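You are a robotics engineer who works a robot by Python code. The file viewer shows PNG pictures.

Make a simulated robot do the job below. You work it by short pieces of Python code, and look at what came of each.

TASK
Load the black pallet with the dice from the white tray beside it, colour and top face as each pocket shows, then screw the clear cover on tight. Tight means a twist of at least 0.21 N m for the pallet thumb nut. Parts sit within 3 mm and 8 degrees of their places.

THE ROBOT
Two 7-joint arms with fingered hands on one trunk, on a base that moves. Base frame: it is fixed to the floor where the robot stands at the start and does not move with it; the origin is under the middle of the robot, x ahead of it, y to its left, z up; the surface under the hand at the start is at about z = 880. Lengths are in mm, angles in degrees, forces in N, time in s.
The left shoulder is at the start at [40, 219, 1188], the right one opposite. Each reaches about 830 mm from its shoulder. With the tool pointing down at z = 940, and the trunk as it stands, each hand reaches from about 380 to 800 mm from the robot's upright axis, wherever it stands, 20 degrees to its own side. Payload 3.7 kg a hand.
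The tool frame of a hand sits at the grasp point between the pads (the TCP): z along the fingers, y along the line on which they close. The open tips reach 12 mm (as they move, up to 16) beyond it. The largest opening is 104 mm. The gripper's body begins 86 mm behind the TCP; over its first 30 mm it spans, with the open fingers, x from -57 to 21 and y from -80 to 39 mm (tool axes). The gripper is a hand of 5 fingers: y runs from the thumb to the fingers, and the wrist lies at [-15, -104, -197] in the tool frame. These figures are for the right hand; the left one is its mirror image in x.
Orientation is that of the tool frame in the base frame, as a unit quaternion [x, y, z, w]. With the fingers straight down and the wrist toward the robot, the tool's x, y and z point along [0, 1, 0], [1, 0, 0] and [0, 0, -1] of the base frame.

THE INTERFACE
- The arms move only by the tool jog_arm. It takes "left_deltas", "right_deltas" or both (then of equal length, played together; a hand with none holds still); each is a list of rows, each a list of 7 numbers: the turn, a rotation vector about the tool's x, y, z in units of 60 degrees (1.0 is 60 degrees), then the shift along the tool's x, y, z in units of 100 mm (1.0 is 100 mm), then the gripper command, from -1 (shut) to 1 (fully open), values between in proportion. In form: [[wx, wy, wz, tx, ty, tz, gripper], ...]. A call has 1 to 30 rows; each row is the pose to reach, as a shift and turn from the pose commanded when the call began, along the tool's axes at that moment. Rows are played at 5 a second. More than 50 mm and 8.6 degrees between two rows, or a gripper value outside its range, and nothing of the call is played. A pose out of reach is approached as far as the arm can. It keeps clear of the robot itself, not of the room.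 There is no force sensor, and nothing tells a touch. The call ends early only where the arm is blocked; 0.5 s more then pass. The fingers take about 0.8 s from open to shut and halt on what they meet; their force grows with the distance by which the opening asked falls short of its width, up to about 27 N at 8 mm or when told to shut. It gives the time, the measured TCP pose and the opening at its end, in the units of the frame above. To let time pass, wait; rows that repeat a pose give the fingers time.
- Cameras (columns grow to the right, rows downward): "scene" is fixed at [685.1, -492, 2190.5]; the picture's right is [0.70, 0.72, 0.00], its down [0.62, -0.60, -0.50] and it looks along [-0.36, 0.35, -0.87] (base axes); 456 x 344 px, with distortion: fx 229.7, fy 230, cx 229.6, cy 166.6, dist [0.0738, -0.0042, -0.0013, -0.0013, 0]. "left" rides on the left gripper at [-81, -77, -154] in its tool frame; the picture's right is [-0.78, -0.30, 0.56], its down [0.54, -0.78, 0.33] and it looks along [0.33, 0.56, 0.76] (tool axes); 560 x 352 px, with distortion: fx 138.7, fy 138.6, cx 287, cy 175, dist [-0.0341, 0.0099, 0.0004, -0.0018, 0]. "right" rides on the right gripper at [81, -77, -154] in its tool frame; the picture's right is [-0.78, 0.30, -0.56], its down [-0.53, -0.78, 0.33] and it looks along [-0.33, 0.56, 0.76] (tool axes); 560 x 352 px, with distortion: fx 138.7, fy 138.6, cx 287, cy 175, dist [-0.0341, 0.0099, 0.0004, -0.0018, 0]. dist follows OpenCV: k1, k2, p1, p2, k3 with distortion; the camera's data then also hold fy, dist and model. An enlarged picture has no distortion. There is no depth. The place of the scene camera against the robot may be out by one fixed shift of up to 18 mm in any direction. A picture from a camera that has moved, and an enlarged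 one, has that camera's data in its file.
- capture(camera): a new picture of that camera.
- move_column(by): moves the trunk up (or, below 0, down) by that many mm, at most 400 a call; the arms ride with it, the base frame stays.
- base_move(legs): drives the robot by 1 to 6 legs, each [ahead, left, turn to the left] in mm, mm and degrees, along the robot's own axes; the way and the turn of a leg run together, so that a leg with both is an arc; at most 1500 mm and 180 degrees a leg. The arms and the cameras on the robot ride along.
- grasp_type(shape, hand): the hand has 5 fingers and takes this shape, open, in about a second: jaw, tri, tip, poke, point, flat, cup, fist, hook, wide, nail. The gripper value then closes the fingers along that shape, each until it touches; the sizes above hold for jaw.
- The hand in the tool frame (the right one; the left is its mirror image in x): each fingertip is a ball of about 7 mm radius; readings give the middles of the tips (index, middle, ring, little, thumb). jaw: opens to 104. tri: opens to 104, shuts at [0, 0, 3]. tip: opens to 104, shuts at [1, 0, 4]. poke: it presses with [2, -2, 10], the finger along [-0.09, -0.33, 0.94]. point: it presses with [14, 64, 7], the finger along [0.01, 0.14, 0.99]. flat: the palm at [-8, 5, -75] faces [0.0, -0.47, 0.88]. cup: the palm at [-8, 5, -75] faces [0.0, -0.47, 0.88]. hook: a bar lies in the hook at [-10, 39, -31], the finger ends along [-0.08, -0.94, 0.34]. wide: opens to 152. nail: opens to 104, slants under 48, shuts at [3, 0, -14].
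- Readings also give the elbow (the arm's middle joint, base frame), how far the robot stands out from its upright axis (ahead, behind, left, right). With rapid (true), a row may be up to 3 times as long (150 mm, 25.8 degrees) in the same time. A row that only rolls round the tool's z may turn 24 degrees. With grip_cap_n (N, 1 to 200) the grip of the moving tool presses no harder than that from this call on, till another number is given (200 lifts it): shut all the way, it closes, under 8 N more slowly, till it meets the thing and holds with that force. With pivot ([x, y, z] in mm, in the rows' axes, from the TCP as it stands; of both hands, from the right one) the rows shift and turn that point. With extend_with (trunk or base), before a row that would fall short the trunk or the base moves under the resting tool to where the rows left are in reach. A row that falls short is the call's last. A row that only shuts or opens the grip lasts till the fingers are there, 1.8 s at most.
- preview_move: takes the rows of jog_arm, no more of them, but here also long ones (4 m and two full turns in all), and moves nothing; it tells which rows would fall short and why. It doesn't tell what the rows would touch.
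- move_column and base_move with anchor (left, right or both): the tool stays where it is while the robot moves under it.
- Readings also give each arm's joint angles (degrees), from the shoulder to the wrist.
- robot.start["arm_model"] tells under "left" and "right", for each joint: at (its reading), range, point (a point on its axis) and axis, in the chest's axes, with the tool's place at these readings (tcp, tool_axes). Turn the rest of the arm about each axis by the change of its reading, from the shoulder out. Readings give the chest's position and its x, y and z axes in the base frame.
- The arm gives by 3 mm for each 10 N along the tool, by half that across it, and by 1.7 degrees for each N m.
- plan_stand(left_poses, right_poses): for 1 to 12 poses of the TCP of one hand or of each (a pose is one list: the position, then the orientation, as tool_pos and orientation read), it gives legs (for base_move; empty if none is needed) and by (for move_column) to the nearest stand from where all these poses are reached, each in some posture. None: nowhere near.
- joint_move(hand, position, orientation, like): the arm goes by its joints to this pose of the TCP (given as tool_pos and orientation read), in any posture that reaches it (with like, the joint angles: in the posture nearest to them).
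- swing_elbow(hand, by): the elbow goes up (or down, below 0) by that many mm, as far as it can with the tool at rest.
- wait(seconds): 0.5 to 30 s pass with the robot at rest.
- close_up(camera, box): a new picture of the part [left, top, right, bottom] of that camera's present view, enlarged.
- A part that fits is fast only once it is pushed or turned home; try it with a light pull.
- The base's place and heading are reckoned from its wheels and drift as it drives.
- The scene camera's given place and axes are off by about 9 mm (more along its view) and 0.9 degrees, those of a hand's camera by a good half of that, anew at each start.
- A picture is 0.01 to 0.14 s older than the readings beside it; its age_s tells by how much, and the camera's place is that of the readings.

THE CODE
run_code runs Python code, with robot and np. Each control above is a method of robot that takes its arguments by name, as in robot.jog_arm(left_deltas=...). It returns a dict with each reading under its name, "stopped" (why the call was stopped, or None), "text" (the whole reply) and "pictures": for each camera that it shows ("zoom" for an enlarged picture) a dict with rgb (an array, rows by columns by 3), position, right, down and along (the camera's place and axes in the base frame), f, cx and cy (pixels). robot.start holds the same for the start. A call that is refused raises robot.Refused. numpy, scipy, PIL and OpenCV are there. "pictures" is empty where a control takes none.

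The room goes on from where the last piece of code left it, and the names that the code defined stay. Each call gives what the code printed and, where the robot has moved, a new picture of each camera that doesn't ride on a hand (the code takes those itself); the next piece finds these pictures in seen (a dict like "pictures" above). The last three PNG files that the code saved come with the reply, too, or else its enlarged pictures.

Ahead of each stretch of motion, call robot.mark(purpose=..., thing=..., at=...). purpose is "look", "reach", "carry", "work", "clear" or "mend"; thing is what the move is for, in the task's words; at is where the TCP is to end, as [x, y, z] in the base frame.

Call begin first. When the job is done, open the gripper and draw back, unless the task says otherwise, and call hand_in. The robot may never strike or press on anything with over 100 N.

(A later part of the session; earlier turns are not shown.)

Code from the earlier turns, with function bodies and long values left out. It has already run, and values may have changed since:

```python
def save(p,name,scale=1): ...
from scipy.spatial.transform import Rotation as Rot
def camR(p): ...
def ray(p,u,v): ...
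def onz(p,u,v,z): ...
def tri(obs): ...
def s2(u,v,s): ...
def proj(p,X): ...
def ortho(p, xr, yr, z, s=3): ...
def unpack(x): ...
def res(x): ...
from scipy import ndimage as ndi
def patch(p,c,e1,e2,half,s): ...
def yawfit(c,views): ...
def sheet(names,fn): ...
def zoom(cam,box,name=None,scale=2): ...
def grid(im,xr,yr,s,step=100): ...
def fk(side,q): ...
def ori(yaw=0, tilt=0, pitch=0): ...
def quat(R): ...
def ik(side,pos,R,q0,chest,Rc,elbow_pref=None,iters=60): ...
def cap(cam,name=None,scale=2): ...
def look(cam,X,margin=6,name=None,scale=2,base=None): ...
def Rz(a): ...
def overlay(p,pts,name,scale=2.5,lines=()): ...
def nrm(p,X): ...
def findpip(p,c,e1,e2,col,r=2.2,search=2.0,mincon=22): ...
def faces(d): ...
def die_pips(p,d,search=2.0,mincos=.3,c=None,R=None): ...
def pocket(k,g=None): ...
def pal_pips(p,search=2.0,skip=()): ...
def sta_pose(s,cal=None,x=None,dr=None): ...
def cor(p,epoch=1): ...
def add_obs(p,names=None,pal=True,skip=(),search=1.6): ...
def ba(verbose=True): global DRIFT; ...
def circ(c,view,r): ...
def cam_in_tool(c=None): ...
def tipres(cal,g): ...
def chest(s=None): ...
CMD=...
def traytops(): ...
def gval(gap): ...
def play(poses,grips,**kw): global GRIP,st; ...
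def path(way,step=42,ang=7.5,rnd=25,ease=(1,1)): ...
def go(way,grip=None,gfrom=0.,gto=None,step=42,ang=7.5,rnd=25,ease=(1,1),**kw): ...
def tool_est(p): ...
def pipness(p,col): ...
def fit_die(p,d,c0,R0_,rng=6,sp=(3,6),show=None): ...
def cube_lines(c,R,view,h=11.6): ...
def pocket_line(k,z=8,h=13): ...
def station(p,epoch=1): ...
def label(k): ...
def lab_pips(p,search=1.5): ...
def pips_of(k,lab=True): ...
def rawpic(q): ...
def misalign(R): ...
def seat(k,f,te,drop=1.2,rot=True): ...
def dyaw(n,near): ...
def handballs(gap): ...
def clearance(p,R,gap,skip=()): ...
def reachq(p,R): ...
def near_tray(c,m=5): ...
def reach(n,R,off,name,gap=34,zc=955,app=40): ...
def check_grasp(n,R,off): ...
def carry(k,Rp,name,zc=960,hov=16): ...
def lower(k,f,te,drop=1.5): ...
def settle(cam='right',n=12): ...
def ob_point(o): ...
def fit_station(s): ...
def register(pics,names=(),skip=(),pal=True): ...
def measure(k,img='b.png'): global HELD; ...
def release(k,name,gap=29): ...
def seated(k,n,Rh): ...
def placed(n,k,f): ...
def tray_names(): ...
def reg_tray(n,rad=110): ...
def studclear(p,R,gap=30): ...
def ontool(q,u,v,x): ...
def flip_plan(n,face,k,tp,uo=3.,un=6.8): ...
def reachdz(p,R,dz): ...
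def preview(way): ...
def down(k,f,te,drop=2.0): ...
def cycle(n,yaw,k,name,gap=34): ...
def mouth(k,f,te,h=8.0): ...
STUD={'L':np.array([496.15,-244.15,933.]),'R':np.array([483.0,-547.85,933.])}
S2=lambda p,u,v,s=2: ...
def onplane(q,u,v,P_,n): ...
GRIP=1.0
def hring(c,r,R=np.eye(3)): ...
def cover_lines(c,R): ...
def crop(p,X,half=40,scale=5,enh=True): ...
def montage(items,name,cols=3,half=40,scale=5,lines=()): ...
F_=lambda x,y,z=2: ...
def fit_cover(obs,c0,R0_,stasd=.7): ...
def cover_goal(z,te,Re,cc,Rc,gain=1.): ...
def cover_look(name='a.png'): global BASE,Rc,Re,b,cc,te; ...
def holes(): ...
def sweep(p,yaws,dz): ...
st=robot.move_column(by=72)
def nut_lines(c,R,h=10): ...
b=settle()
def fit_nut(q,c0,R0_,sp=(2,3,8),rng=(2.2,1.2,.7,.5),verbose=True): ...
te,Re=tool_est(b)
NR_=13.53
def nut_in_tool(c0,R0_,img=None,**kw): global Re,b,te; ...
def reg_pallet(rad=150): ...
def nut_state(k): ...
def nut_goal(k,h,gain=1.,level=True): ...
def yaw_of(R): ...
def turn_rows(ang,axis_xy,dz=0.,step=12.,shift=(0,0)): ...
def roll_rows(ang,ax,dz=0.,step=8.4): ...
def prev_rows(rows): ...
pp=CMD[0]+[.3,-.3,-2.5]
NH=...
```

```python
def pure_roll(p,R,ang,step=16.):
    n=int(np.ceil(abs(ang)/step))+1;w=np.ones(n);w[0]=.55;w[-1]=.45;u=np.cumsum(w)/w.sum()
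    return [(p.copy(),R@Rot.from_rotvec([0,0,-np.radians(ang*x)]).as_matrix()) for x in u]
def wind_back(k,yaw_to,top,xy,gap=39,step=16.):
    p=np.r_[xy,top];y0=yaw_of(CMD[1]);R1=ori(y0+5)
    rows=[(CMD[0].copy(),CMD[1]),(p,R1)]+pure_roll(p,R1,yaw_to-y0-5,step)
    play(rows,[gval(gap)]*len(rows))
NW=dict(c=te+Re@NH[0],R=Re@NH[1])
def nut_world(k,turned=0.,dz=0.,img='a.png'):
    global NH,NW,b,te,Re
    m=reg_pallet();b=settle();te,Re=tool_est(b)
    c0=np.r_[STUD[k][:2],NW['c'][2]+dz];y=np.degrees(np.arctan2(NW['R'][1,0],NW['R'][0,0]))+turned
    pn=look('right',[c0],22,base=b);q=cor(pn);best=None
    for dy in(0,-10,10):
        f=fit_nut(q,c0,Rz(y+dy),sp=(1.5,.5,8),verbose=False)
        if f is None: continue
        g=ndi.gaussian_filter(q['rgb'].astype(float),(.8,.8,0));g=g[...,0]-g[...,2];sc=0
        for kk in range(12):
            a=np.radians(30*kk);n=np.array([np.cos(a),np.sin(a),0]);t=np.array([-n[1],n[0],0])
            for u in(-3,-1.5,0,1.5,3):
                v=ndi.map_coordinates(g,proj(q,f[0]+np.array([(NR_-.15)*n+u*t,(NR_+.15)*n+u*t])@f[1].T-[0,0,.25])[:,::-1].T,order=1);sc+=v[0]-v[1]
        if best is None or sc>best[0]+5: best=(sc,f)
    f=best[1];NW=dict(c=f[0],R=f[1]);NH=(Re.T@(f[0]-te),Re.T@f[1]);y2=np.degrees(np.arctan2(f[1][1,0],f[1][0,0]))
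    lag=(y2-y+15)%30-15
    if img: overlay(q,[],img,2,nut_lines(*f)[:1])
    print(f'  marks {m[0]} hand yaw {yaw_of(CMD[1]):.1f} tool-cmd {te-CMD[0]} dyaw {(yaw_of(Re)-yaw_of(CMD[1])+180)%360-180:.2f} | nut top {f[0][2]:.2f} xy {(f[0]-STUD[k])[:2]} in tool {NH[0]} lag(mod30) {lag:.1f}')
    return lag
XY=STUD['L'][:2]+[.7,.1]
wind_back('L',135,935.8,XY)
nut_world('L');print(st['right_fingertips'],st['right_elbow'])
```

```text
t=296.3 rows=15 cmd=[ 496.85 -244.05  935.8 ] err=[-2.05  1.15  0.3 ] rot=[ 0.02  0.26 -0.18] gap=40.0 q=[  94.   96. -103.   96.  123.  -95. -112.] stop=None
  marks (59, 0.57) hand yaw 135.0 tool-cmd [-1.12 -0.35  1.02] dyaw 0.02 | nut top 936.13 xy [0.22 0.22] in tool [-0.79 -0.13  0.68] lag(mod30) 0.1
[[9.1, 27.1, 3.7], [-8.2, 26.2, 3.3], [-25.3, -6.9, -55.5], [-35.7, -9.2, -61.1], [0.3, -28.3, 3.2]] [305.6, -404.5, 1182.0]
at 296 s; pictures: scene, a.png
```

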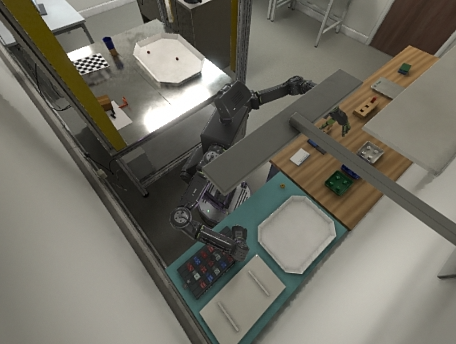

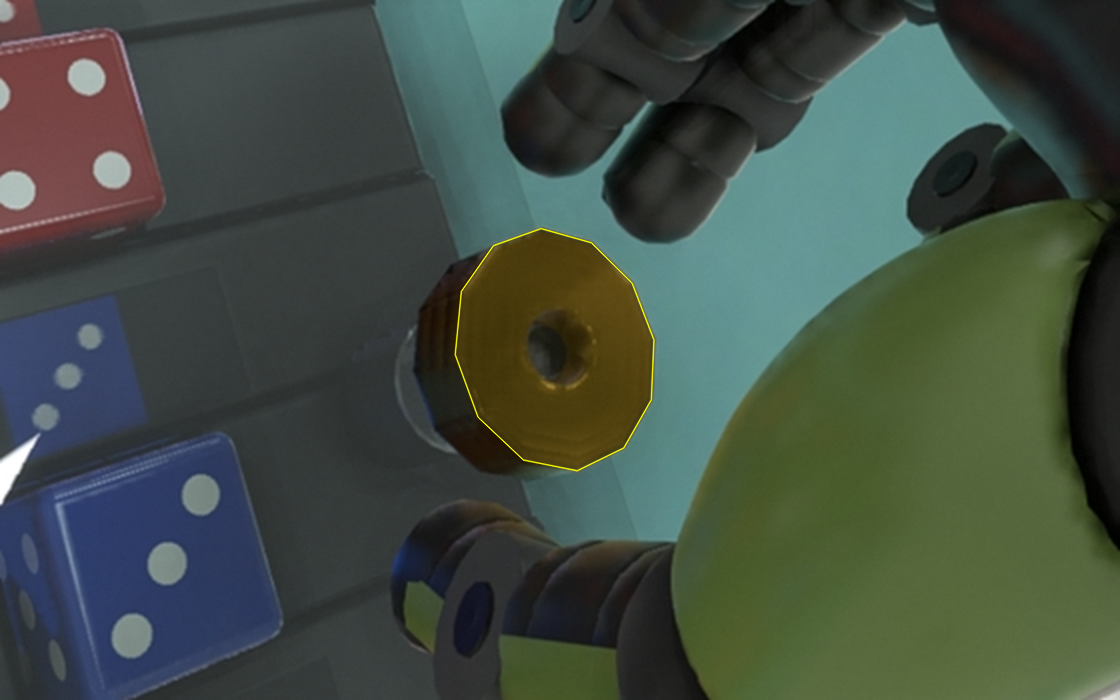

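```python
def stroke(ang,force=14,step=14.,pre=None):
    p=CMD[0].copy() if pre is None else pre
    rows=([] if pre is None else [(p,CMD[1])]);gs=[GRIP]*len(rows)
    rr=[(p,CMD[1])]+pure_roll(p,CMD[1],ang,step)
    play(rows+rr,gs+[-1]*len(rr),grip_cap_n=force)
stroke(-195,pre=CMD[0]+[.3,.2,-1.4])
nut_world('L',-195,-.7);print(st['right_fingertips'])
```

```text
t=301.1 rows=17 cmd=[ 497.15 -243.85  934.4 ] err=[-0.05 -0.05 -0.1 ] rot=[-0.33 -0.09 -0.09] gap=18.2 q=[  99.  100. -112.  140.   48. -104.  123.] stop=None
  marks (38, 0.25) hand yaw -60.0 tool-cmd [-0.2   0.56  0.03] dyaw 0.46 | nut top 935.11 xy [-0.01 -0.38] in tool [-1.33  0.66 -0.67] lag(mod30) -3.4
[[9.1, 14.9, 4.5], [-9.4, 15.9, 3.9], [-24.8, -5.3, -64.6], [-37.8, -4.9, -70.2], [0.1, -18.2, 2.2]]
at 301 s; pictures: scene, a.png
```

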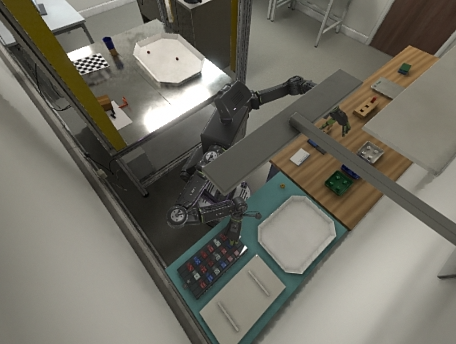

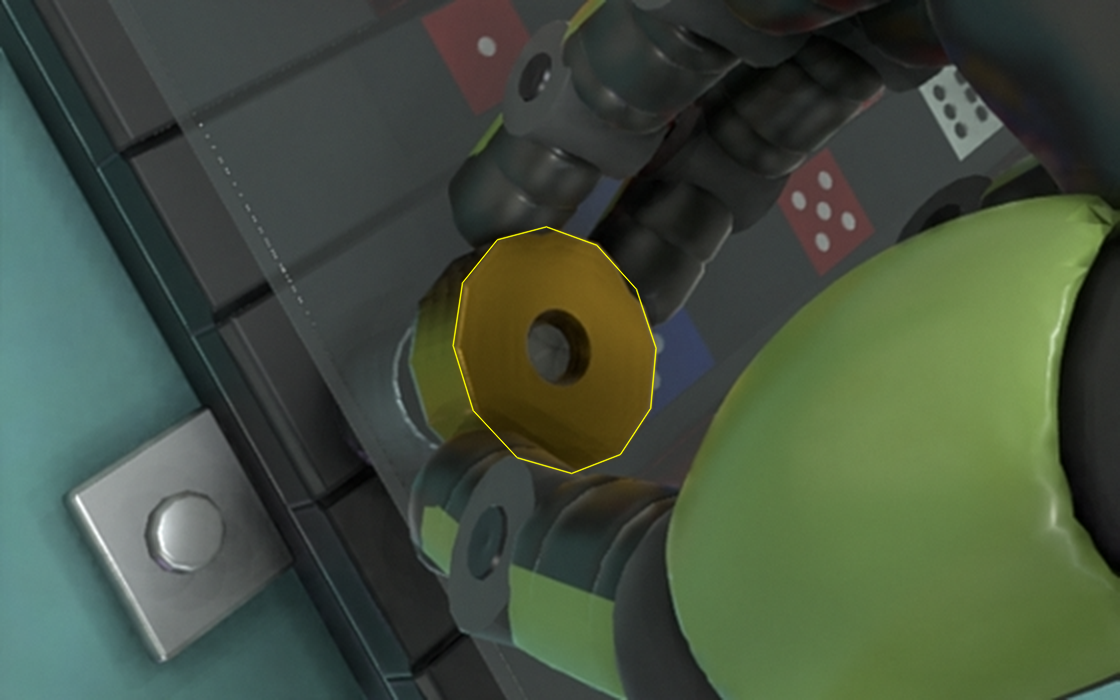

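```python
XY=STUD['L'][:2]+[.9,.2]
for i in range(3):
    top=NW['c'][2]
    wind_back('L',135,max(top-1.2,930.8),XY)
    nut_world('L',img=None)
    assert np.abs(NH[0]).max()<3
    stroke(-195)
    lag=nut_world('L',-195,-.9)
    if NW['c'][2]<932.2 or abs(lag)>7: break
```

```text
t=305.3 rows=15 cmd=[ 497.05 -243.95  933.91] err=[-0.25 -0.15  0.19] rot=[0.23 0.34 0.03] gap=39.2 q=[  88.   96.  -98.   96.  124.  -94. -113.] stop=None
  marks (57, 0.53) hand yaw 135.0 tool-cmd [-0.7  -0.27  0.53] dyaw -0.29 | nut top 935.53 xy [0.24 0.08] in tool [-0.14  0.09 -1.08] lag(mod30) -0.3
t=309.4 rows=16 cmd=[ 497.05 -243.95  933.91] err=[-0.45 -0.35 -0.11] rot=[-0.05 -0.25  0.38] gap=18.2 q=[  90.  100. -104.  140.   48. -102.  124.] stop=None
  marks (39, 0.25) hand yaw -60.0 tool-cmd [-0.29  0.31  0.08] dyaw 1.18 | nut top 934.94 xy [ 0.06 -0.09] in tool [-0.78  0.23 -0.94] lag(mod30) 7.3
at 309 s; pictures: scene, a.png
```

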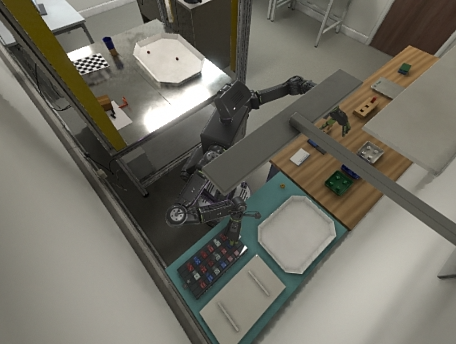

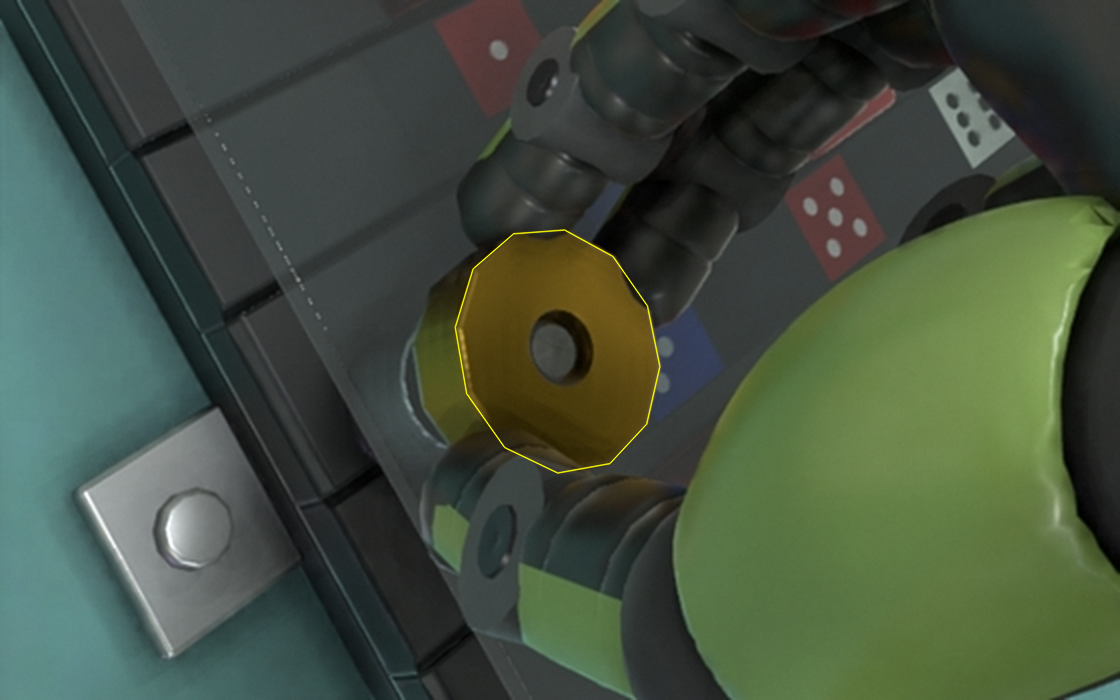

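```python
print(st['right_fingertips'],st['right_orientation'])
play([(CMD[0].copy(),CMD[1])],[gval(39)])
nut_world('L');print(st['right_fingertips'],st['right_orientation'])
```

```text
[[9.1, 15.5, 3.9], [-8.5, 16.4, 3.3], [-25.5, -4.5, -65.3], [-36.7, -4.7, -70.5], [0.4, -18.5, 2.8]] [0.965, 0.262, 0.002, 0.001]
t=310.9 rows=1 cmd=[ 497.05 -243.95  933.91] err=[ 0.15 -0.25  0.69] rot=[-0.19 -0.17 -0.09] gap=39.3 q=[  90.  100. -104.  139.   49. -102.  124.] stop=None
  marks (42, 0.29) hand yaw -60.0 tool-cmd [0.09 0.39 0.92] dyaw -0.09 | nut top 935.28 xy [0.02 0.23] in tool [-1.02 -0.17 -0.46] lag(mod30) -1.3
[[7.5, 26.0, 3.8], [-8.1, 26.0, 3.7], [-25.4, -7.2, -55.1], [-36.0, -8.6, -62.0], [-0.1, -28.2, 3.0]] [0.966, 0.258, 0.001, 0.002]
at 311 s; pictures: scene, a.png
```

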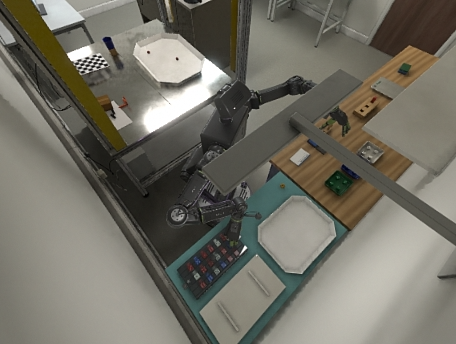

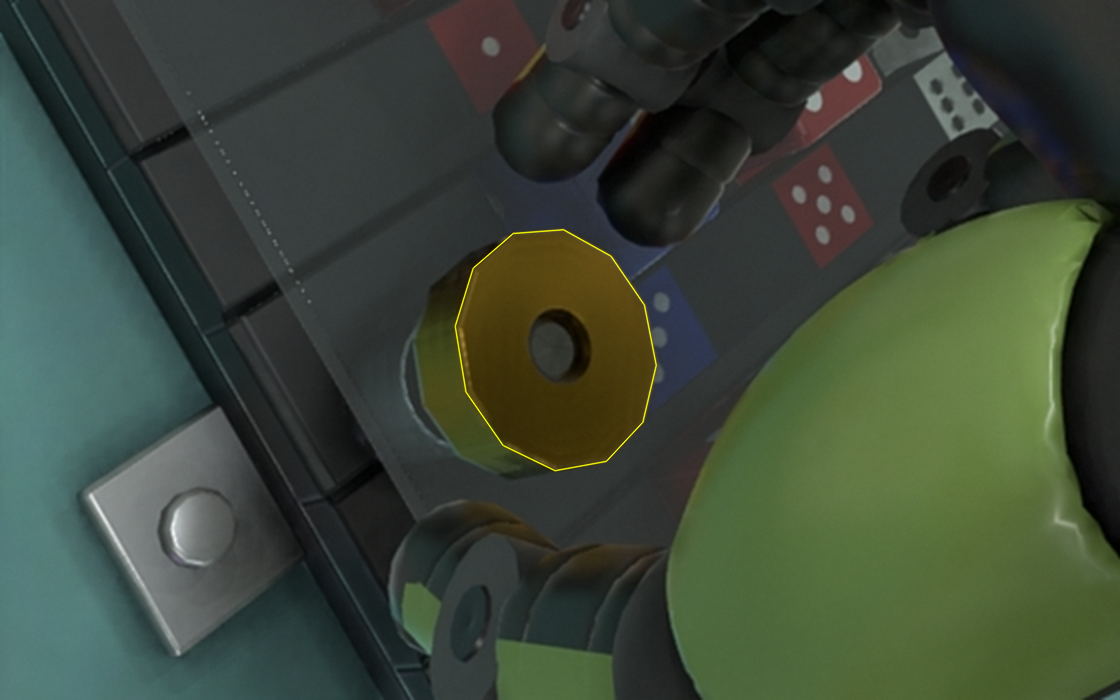

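```python
rows=[(np.r_[XY,933.5],ori(-55))]+pure_roll(np.r_[XY,933.5],ori(-55),190,16);play(rows,[GRIP]*len(rows))
nut_world('L')
sd_=look('right',[np.r_[STUD['L'][:2],930]],2,name='b.png')
```

```text
t=314.2 rows=14 cmd=[ 497.05 -243.95  933.5 ] err=[0.55 0.65 1.2 ] rot=[0.38 0.28 0.28] gap=39.2 q=[  82.   96.  -93.   96.  124.  -94. -114.] stop=None
  marks (58, 0.61) hand yaw 135.0 tool-cmd [-0.42  0.41  0.51] dyaw 0.18 | nut top 934.82 xy [0.21 0.15] in tool [ 0.51 -0.12 -0.81] lag(mod30) -0.1
at 314 s; pictures: scene, a.png, b.png
```

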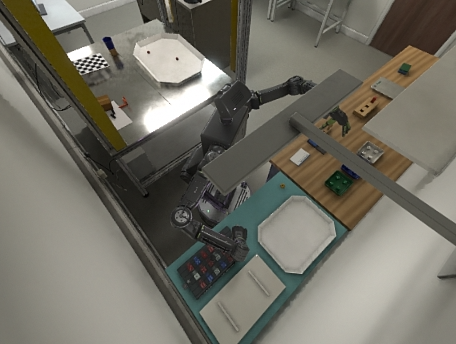

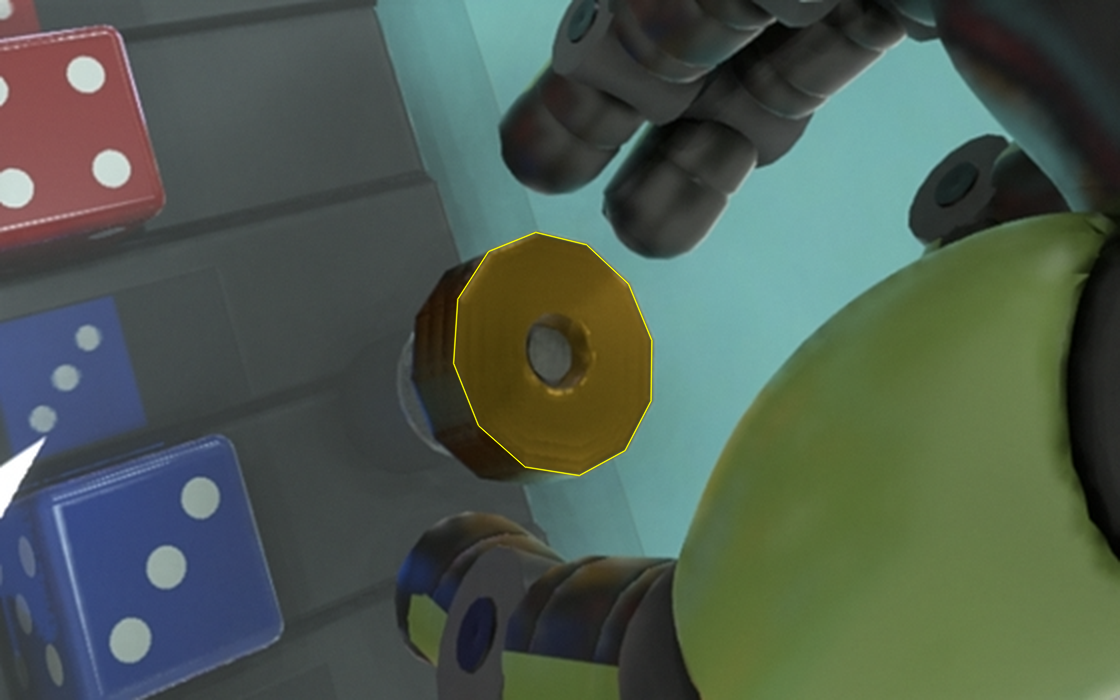

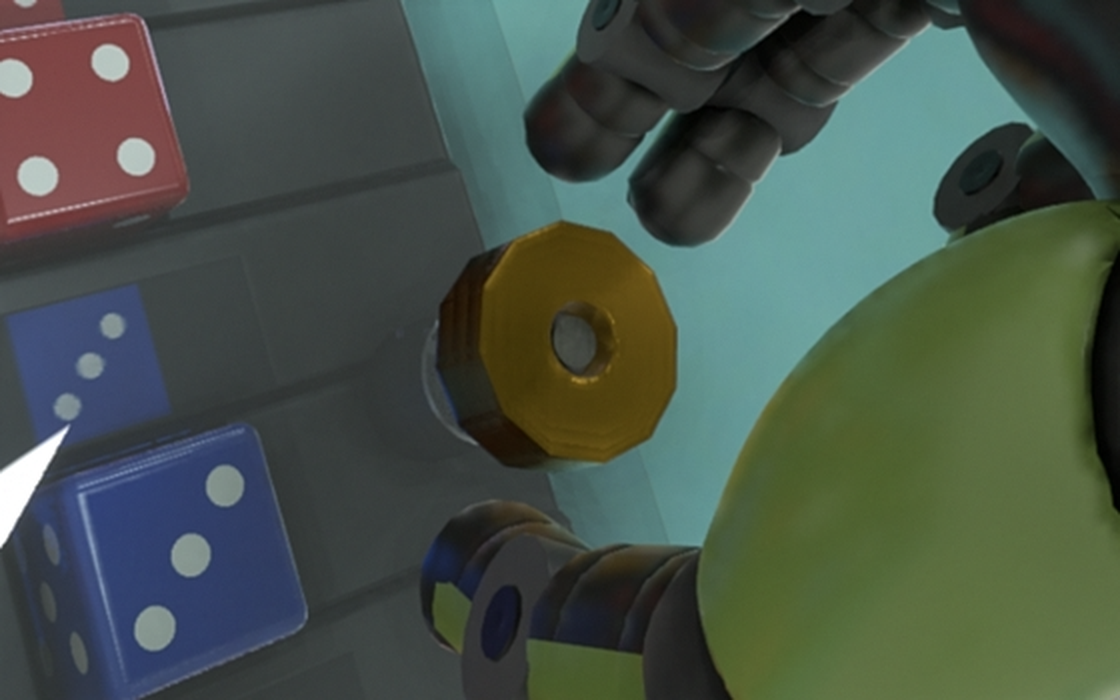

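```python
tops=[934.82]
for i in range(4):
    stroke(-195)
    nut_world('L',-195,-.68,img=None)
    wind_back('L',135,max(tops[-1]-.68-1.3,930.3),XY)
    nut_world('L');tops.append(NW['c'][2])
    if tops[-2]-tops[-1]<.3 or np.abs(NH[0]).max()>3: break
print(tops)
```

```text
t=318.4 rows=16 cmd=[ 497.05 -243.95  933.5 ] err=[-1.65  1.25  1.8 ] rot=[ 0.06 -0.22  0.02] gap=21.2 q=[  83.  100.  -98.  140.   49. -101.  125.] stop=None
  marks (42, 0.24) hand yaw -60.0 tool-cmd [-0.99  0.17  0.26] dyaw 0.30 | nut top 934.55 xy [0.02 0.22] in tool [ 0.03  0.19 -0.79] lag(mod30) 14.9
t=322.7 rows=15 cmd=[ 497.05 -243.95  932.84] err=[-1.25  0.05  0.26] rot=[ 0.26 -0.02 -0.23] gap=40.9 q=[  77.   96.  -89.   96.  124.  -92. -114.] stop=None
  marks (57, 0.53) hand yaw 135.0 tool-cmd [-0.84 -0.81  0.13] dyaw 0.06 | nut top 934.21 xy [0.25 0.18] in tool [-0.69  0.43 -1.24] lag(mod30) -1.2
t=327.2 rows=16 cmd=[ 497.05 -243.95  932.84] err=[-1.15 -0.85  0.16] rot=[ 0.28 -0.16 -0.09] gap=19.7 q=[  76.  100.  -92.  139.   50. -100.  126.] stop=None
  marks (41, 0.25) hand yaw -60.0 tool-cmd [0.23 0.52 0.17] dyaw -0.21 | nut top 933.68 xy [-0.02 -0.1 ] in tool [-1.4   0.14 -0.67] lag(mod30) -6.3
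t=331.6 rows=15 cmd=[ 497.05 -243.95  932.23] err=[-2.55 -0.45  0.27] rot=[0.21 0.09 0.18] gap=40.4 q=[  74.   96.  -86.   96.  125.  -92. -114.] stop=None
  marks (57, 0.49) hand yaw 135.0 tool-cmd [-1.21 -0.79  0.74] dyaw 0.29 | nut top 933.65 xy [0.24 0.22] in tool [-0.97  0.18 -0.68] lag(mod30) -2.3
t=336.5 rows=16 cmd=[ 497.05 -243.95  932.23] err=[-1.15 -0.35  1.07] rot=[ 0.06 -0.22 -0.09] gap=17.8 q=[ 72. 100. -88. 140.  50. -99. 126.] stop=None
  marks (42, 0.28) hand yaw -60.0 tool-cmd [-0.24 -0.71  0.28] dyaw -0.07 | nut top 933.19 xy [-0.01  0.09] in tool [-0.28 -0.85 -0.69] lag(mod30) 4.3
t=340.8 rows=15 cmd=[ 497.05 -243.95  931.67] err=[-2.65 -0.25  0.93] rot=[0.17 0.19 0.18] gap=39.4 q=[  72.   96.  -84.   96.  125.  -92. -114.] stop=None
  marks (58, 0.57) hand yaw 135.0 tool-cmd [-0.82 -0.74  0.94] dyaw 0.12 | nut top 932.88 xy [0.25 0.27] in tool [-0.69  0.45 -0.27] lag(mod30) 0.1
t=346.0 rows=16 cmd=[ 497.05 -243.95  931.67] err=[-2.85 -0.15  0.93] rot=[-0.14  0.08  0.02] gap=19.3 q=[ 70.  99. -86. 139.  50. -99. 126.] stop=None
  marks (42, 0.25) hand yaw -60.0 tool-cmd [-0.57 -0.09  0.65] dyaw -0.00 | nut top 932.36 xy [0.03 0.09] in tool [-0.26 -0.13 -0.04] lag(mod30) 1.2
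t=350.7 rows=15 cmd=[ 497.05 -243.95  930.9 ] err=[-1.05 -0.35 -0.2 ] rot=[0.42 0.18 0.03] gap=38.8 q=[  70.   96.  -83.   96.  125.  -92. -115.] stop=None
  marks (58, 0.51) hand yaw 135.0 tool-cmd [-0.85 -0.49  0.65] dyaw 0.17 | nut top 932.24 xy [0.25 0.2 ] in tool [-0.49  0.2  -0.69] lag(mod30) -0.3
[934.82, np.float64(934.2068840499421), np.float64(933.6466559386124), np.float64(932.8830549899907), np.float64(932.2417661935423)]
at 351 s; pictures: scene, a.png
```

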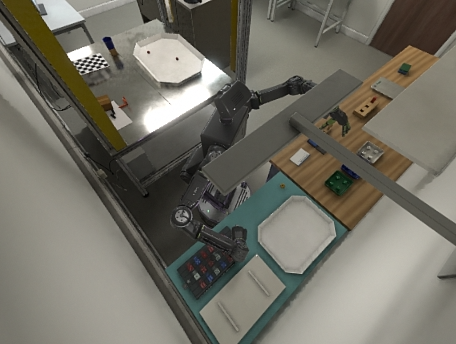

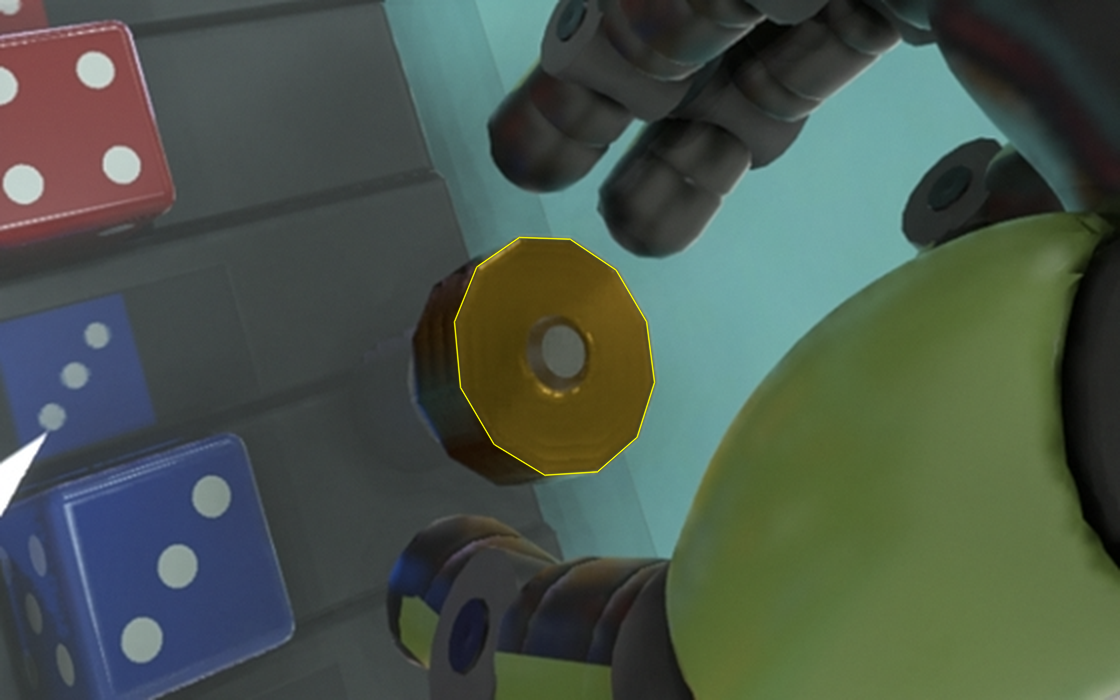

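```python
import inspect
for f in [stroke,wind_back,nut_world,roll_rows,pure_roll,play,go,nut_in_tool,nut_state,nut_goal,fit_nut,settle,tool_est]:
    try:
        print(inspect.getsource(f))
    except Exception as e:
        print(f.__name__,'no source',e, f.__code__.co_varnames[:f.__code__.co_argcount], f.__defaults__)
print(CMD, yaw_of(CMD[1]), GRIP, XY)
```

```text
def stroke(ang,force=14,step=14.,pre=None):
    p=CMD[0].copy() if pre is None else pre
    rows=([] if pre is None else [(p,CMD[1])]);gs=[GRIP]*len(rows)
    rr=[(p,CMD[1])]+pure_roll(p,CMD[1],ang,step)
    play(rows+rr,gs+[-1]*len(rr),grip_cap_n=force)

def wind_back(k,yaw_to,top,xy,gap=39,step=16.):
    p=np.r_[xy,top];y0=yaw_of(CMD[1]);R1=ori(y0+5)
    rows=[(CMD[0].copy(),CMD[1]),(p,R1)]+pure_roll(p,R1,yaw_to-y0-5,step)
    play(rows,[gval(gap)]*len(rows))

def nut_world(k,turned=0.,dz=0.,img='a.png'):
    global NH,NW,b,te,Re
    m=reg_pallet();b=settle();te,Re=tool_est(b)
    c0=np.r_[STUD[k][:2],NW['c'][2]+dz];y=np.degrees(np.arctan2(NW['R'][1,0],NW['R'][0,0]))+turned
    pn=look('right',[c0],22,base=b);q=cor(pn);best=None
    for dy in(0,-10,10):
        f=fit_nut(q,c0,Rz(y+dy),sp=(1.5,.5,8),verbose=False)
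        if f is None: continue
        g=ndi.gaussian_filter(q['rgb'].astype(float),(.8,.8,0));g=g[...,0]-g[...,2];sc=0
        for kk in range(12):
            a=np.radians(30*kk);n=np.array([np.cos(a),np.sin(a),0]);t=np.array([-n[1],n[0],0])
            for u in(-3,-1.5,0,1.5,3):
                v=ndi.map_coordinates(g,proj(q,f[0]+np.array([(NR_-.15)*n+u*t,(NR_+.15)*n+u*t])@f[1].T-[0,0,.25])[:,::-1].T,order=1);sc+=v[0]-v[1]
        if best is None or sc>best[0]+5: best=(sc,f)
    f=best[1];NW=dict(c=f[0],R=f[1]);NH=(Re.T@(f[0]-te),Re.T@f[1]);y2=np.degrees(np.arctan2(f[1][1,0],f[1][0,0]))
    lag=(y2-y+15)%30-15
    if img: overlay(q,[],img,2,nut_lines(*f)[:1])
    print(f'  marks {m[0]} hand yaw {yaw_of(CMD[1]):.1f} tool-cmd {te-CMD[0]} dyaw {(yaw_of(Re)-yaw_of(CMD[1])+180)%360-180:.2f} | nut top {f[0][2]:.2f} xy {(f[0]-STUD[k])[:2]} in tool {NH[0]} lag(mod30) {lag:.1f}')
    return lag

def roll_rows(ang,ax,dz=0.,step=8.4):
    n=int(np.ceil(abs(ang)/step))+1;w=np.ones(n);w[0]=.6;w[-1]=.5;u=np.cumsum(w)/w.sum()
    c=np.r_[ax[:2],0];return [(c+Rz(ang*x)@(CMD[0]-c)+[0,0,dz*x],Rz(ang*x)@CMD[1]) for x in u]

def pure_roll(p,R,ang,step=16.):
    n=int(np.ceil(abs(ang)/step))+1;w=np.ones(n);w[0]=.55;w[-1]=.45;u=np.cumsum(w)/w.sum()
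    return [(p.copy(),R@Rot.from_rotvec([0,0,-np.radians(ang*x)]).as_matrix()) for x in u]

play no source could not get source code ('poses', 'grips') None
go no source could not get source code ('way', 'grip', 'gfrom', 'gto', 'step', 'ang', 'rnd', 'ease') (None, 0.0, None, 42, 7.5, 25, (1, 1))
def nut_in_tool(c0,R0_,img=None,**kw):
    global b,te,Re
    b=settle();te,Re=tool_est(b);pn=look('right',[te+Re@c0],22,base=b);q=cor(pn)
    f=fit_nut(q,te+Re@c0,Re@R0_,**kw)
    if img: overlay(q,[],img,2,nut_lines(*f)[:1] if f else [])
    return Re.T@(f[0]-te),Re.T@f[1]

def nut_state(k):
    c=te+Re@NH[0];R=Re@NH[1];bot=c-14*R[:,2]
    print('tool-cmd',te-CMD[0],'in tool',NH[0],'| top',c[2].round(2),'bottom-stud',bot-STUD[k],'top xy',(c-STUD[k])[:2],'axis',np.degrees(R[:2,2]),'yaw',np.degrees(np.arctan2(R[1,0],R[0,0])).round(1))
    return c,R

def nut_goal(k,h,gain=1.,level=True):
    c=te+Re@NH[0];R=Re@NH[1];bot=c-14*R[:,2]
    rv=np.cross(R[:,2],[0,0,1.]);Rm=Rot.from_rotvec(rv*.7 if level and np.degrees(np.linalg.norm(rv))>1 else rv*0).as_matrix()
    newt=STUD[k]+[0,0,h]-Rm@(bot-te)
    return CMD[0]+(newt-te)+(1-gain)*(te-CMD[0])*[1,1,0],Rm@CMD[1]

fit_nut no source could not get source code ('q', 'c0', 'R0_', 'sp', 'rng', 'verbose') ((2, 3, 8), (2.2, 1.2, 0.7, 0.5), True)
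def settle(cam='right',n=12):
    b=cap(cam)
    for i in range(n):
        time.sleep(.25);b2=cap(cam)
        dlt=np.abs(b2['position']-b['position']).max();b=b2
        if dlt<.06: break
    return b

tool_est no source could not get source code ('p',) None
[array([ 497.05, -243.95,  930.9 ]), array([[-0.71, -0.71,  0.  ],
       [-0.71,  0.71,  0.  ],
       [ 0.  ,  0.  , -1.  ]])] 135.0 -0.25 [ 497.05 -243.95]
at 351 s; pictures: none, as the robot has not moved
```

```python
robot.mark(purpose='work',thing='first thumb nut',at=[497,-244,931])
stroke(-195)
nut_world('L',-195,-.68)
print(st.get('right_opening'), {k:v for k,v in st.items() if 'open' in k})
```

```text
t=355.8 rows=16 cmd=[ 497.05 -243.95  930.9 ] err=[-1.65 -0.65  0.3 ] rot=[-0.08 -0.14 -0.34] gap=17.1 q=[ 69. 100. -86. 139.  49. -99. 127.] stop=None
  marks (41, 0.26) hand yaw -60.0 tool-cmd [-0.64 -0.24 -0.48] dyaw -0.05 | nut top 931.68 xy [ 0.06 -0.03] in tool [-0.16 -0.1  -1.26] lag(mod30) 1.1
None {}
at 356 s; pictures: scene, a.png
```

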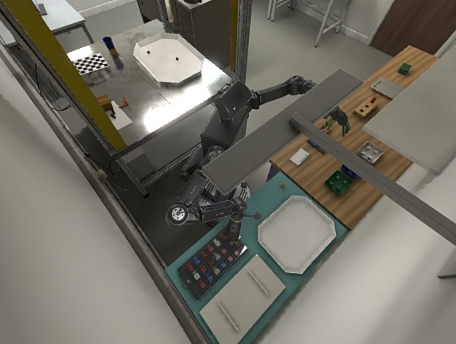

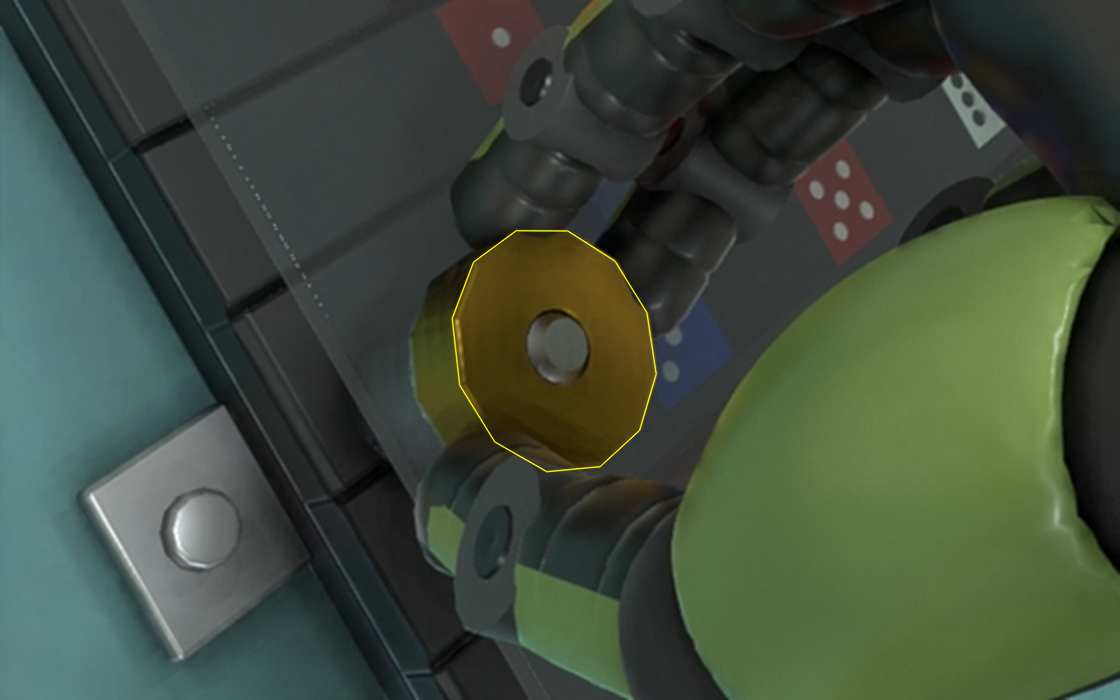

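```python
wind_back('L',135,930.6,XY)
nut_world('L',img=None)
stroke(-150)
nut_world('L',-150,-.5)
```

```text
t=360.5 rows=15 cmd=[ 497.05 -243.95  930.6 ] err=[-0.75 -0.15 -0.7 ] rot=[0.53 0.22 0.03] gap=38.6 q=[  69.   96.  -82.   95.  126.  -92. -115.] stop=None
  marks (62, 0.54) hand yaw 135.0 tool-cmd [-0.03 -1.15 -0.36] dyaw -0.95 | nut top 931.43 xy [0.19 0.21] in tool [-0.32  1.31 -1.18] lag(mod30) -0.4
t=364.7 rows=13 cmd=[ 497.05 -243.95  930.6 ] err=[-1.05  0.05 -0.8 ] rot=[ 0.05 -0.25 -0.27] gap=19.3 q=[ 64. 118. -89. 142.  39. -56.  85.] stop=None
  marks (36, 0.65) hand yaw -15.0 tool-cmd [-0.25  0.02 -0.47] dyaw 0.41 | nut top 931.31 xy [ 0.13 -0.08] in tool [-0.41 -0.42 -1.18] lag(mod30) 8.5
at 365 s; pictures: scene, a.png
```

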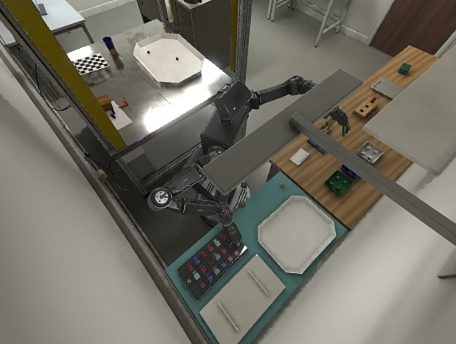

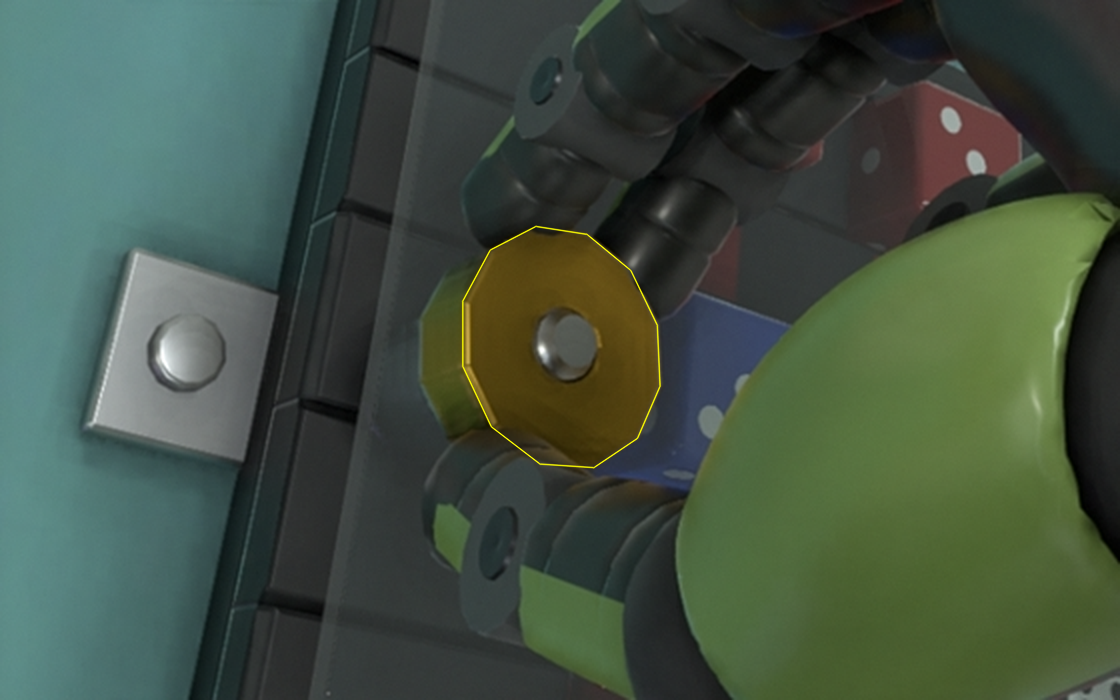

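```python
yw=lambda: np.degrees(np.arctan2(NW['R'][1,0],NW['R'][0,0]))
y0=yw()
stroke(-20,force=40,step=8)
nut_world('L',-10,0)
print('nut turned',yw()-y0, st['text'][-900:] if 'text' in st else st.keys())
```

```text
t=366.2 rows=5 cmd=[ 497.05 -243.95  930.6 ] err=[-2.15  0.25 -1.8 ] rot=[0.   0.   0.44] gap=16.7 q=[ 66. 110. -87. 143.  41. -77. 104.] stop=None
  marks (17, 1.1) hand yaw -35.0 tool-cmd [-0.68  0.41 -0.81] dyaw 0.40 | nut top 931.15 xy [-0.1  -0.01] in tool [-0.69  0.09 -1.35] lag(mod30) -6.8
nut turned -16.79526010235233 8
left_shape: jaw
left_fingertips: [[-5.9, 58.0, 3.5], [10.7, 59.0, 4.2], [27.9, 59.6, -0.1], [43.0, 56.7, -19.4], [-0.2, -59.5, 2.1]]
left_joint angles: [103.3, 38.4, -68.6, 88.2, 71.4, -95.4, 45.6]
left_elbow: [163.0, 559.2, 1253.1]
right_tool_pos: [494.9, -243.7, 928.8]
right_orientation: [0.885, 0.465, 0.0, 0.0]
right_finger_gap: 16.7
right_shape: tri
right_fingertips: [[9.6, 13.9, 3.3], [-10.4, 15.8, 2.8], [-25.2, -4.9, -66.7], [-37.9, -4.5, -70.0], [-0.3, -17.7, 2.7]]
right_joint angles: [65.5, 110.4, -87.0, 142.6, 40.9, -77.0, 103.9]
right_elbow: [236.8, -422.2, 1225.5]
right joints allow a turn about the tool's z of: [60.0, -60.0]
trunk travel left (down, up): [-425.0, 46.0]
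robot x, y, heading: [63.5, 70.9, 24.2]
stands out: [635.0, 327.0, 477.0, 590.0]
chest position: [66.2, 73.8, 1186.3]
chest axes: [[0.9119, 0.4105, -0.0012], [-0.4105, 0.9119, 0.0008], [0.0014, -0.0002, 1.0]]
at 366 s; pictures: scene, a.png
```

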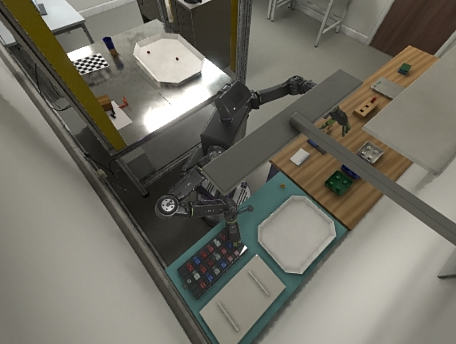

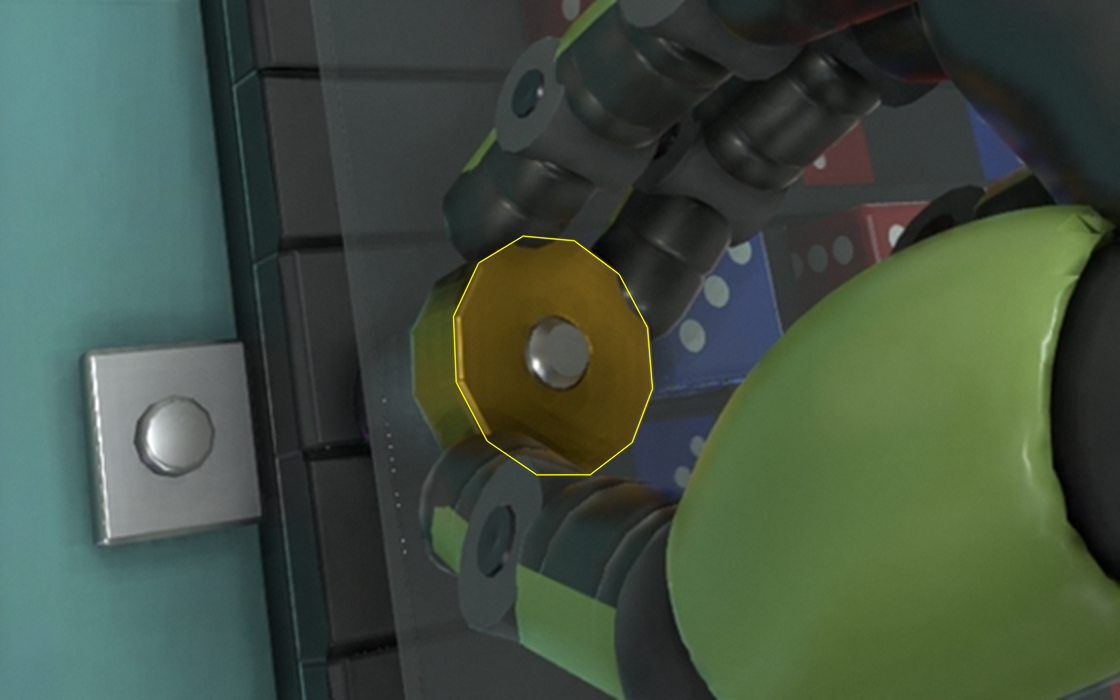

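```python
y0=yw()
stroke(-22,force=40,step=8)
nut_world('L',-11,0)
print('nut turned',yw()-y0, st['right_fingertips'])
```

```text
t=367.5 rows=5 cmd=[ 497.05 -243.95  930.6 ] err=[ 0.15 -0.15  1.2 ] rot=[-0.11 -0.03  0.35] gap=15.1 q=[ 67. 101. -84. 140.  48. -96. 124.] stop=None
  marks (43, 0.46) hand yaw -57.0 tool-cmd [ 0.02  0.7  -0.29] dyaw 0.88 | nut top 931.39 xy [0.06 0.33] in tool [-1.03  0.01 -1.08] lag(mod30) -6.2
nut turned -17.195142945951986 [[7.4, 14.3, 3.7], [-9.0, 15.4, 3.9], [-25.2, -4.9, -66.7], [-36.9, -4.8, -70.9], [-1.6, -18.2, 2.3]]
at 368 s; pictures: scene, a.png
```

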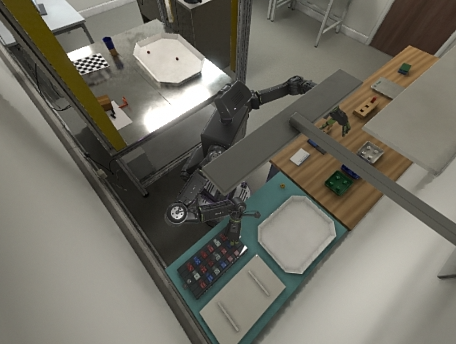

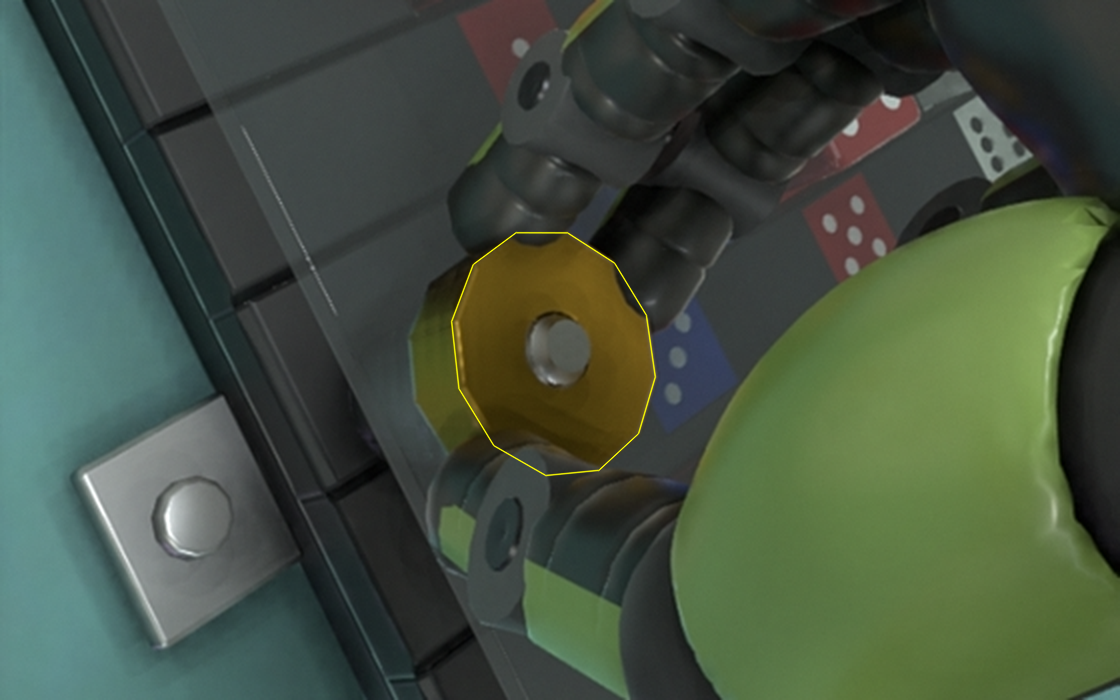

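```python
wind_back('L',33,930.6,XY)
y0=yw()
nut_world('L',0,0,img=None); print('nut sprang back',yw()-y0)
y0=yw()
stroke(-24,force=40,step=8)
nut_world('L',-11,0)
print('nut turned',yw()-y0, st['right_fingertips'])
```

```text
t=370.8 rows=9 cmd=[ 497.05 -243.95  930.6 ] err=[-0.55 -0.75 -0.1 ] rot=[ 0.21  0.15 -0.23] gap=39.5 q=[ 44. 124. -80. 127. 106. -16. -15.] stop=None
  marks (103, 0.33) hand yaw 33.0 tool-cmd [-0.5  -1.03  0.43] dyaw -0.18 | nut top 931.17 xy [ 0.12 -0.27] in tool [ 0.62  0.08 -0.15] lag(mod30) -0.1
nut sprang back -0.1212571836281029
t=373.3 rows=5 cmd=[ 497.05 -243.95  930.6 ] err=[-1.55  0.45  0.5 ] rot=[0.06 0.25 0.17] gap=15.5 q=[ 57. 124. -86. 136.  52. -32.  53.] stop=None
  marks (64, 0.27) hand yaw 9.0 tool-cmd [-1.25  0.69  0.02] dyaw 0.31 | nut top 931.11 xy [ 0.06 -0.21] in tool [-1.15  0.23 -0.49] lag(mod30) 10.3
nut turned -0.6848129448389813 [[11.9, 11.5, 4.2], [-10.2, 14.4, 3.3], [-25.3, -5.9, -65.2], [-36.9, -4.4, -69.6], [-4.5, -17.4, 2.0]]
at 373 s; pictures: scene, a.png
```

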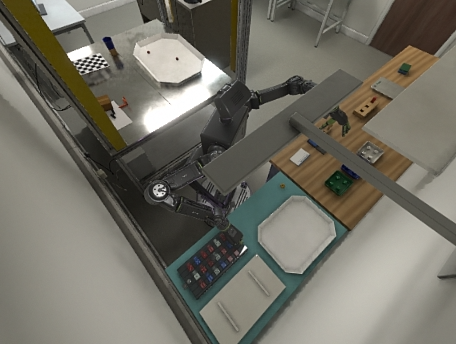

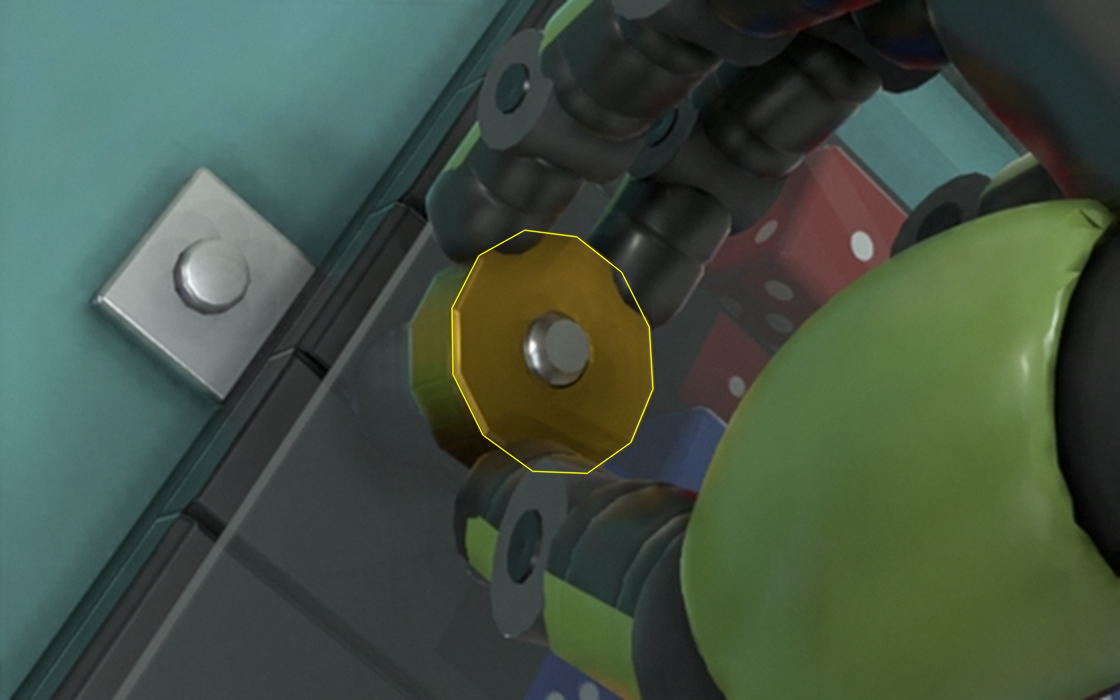

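```python
y0=yw()
stroke(-22,force=40,step=8)
nut_world('L',-9,0)
print('nut turned',yw()-y0, st['right_fingertips'])
Rload=Re.copy(); st_load=dict(st)
```

```text
t=374.8 rows=5 cmd=[ 497.05 -243.95  930.6 ] err=[-1.15  0.75  1.  ] rot=[ 0.32 -0.04  0.82] gap=15.5 q=[ 65. 119. -90. 141.  40. -54.  80.] stop=None
  marks (36, 0.45) hand yaw -13.0 tool-cmd [-0.68  1.22  0.36] dyaw 0.96 | nut top 931.03 xy [ 0.08 -0.1 ] in tool [-1.52  0.18 -0.08] lag(mod30) -10.1
nut turned -19.059544890739573 [[9.4, 13.1, 3.9], [-11.2, 15.1, 3.0], [-24.5, -4.9, -65.5], [-37.2, -5.9, -71.6], [-1.3, -18.2, 2.3]]
at 375 s; pictures: scene, a.png
```

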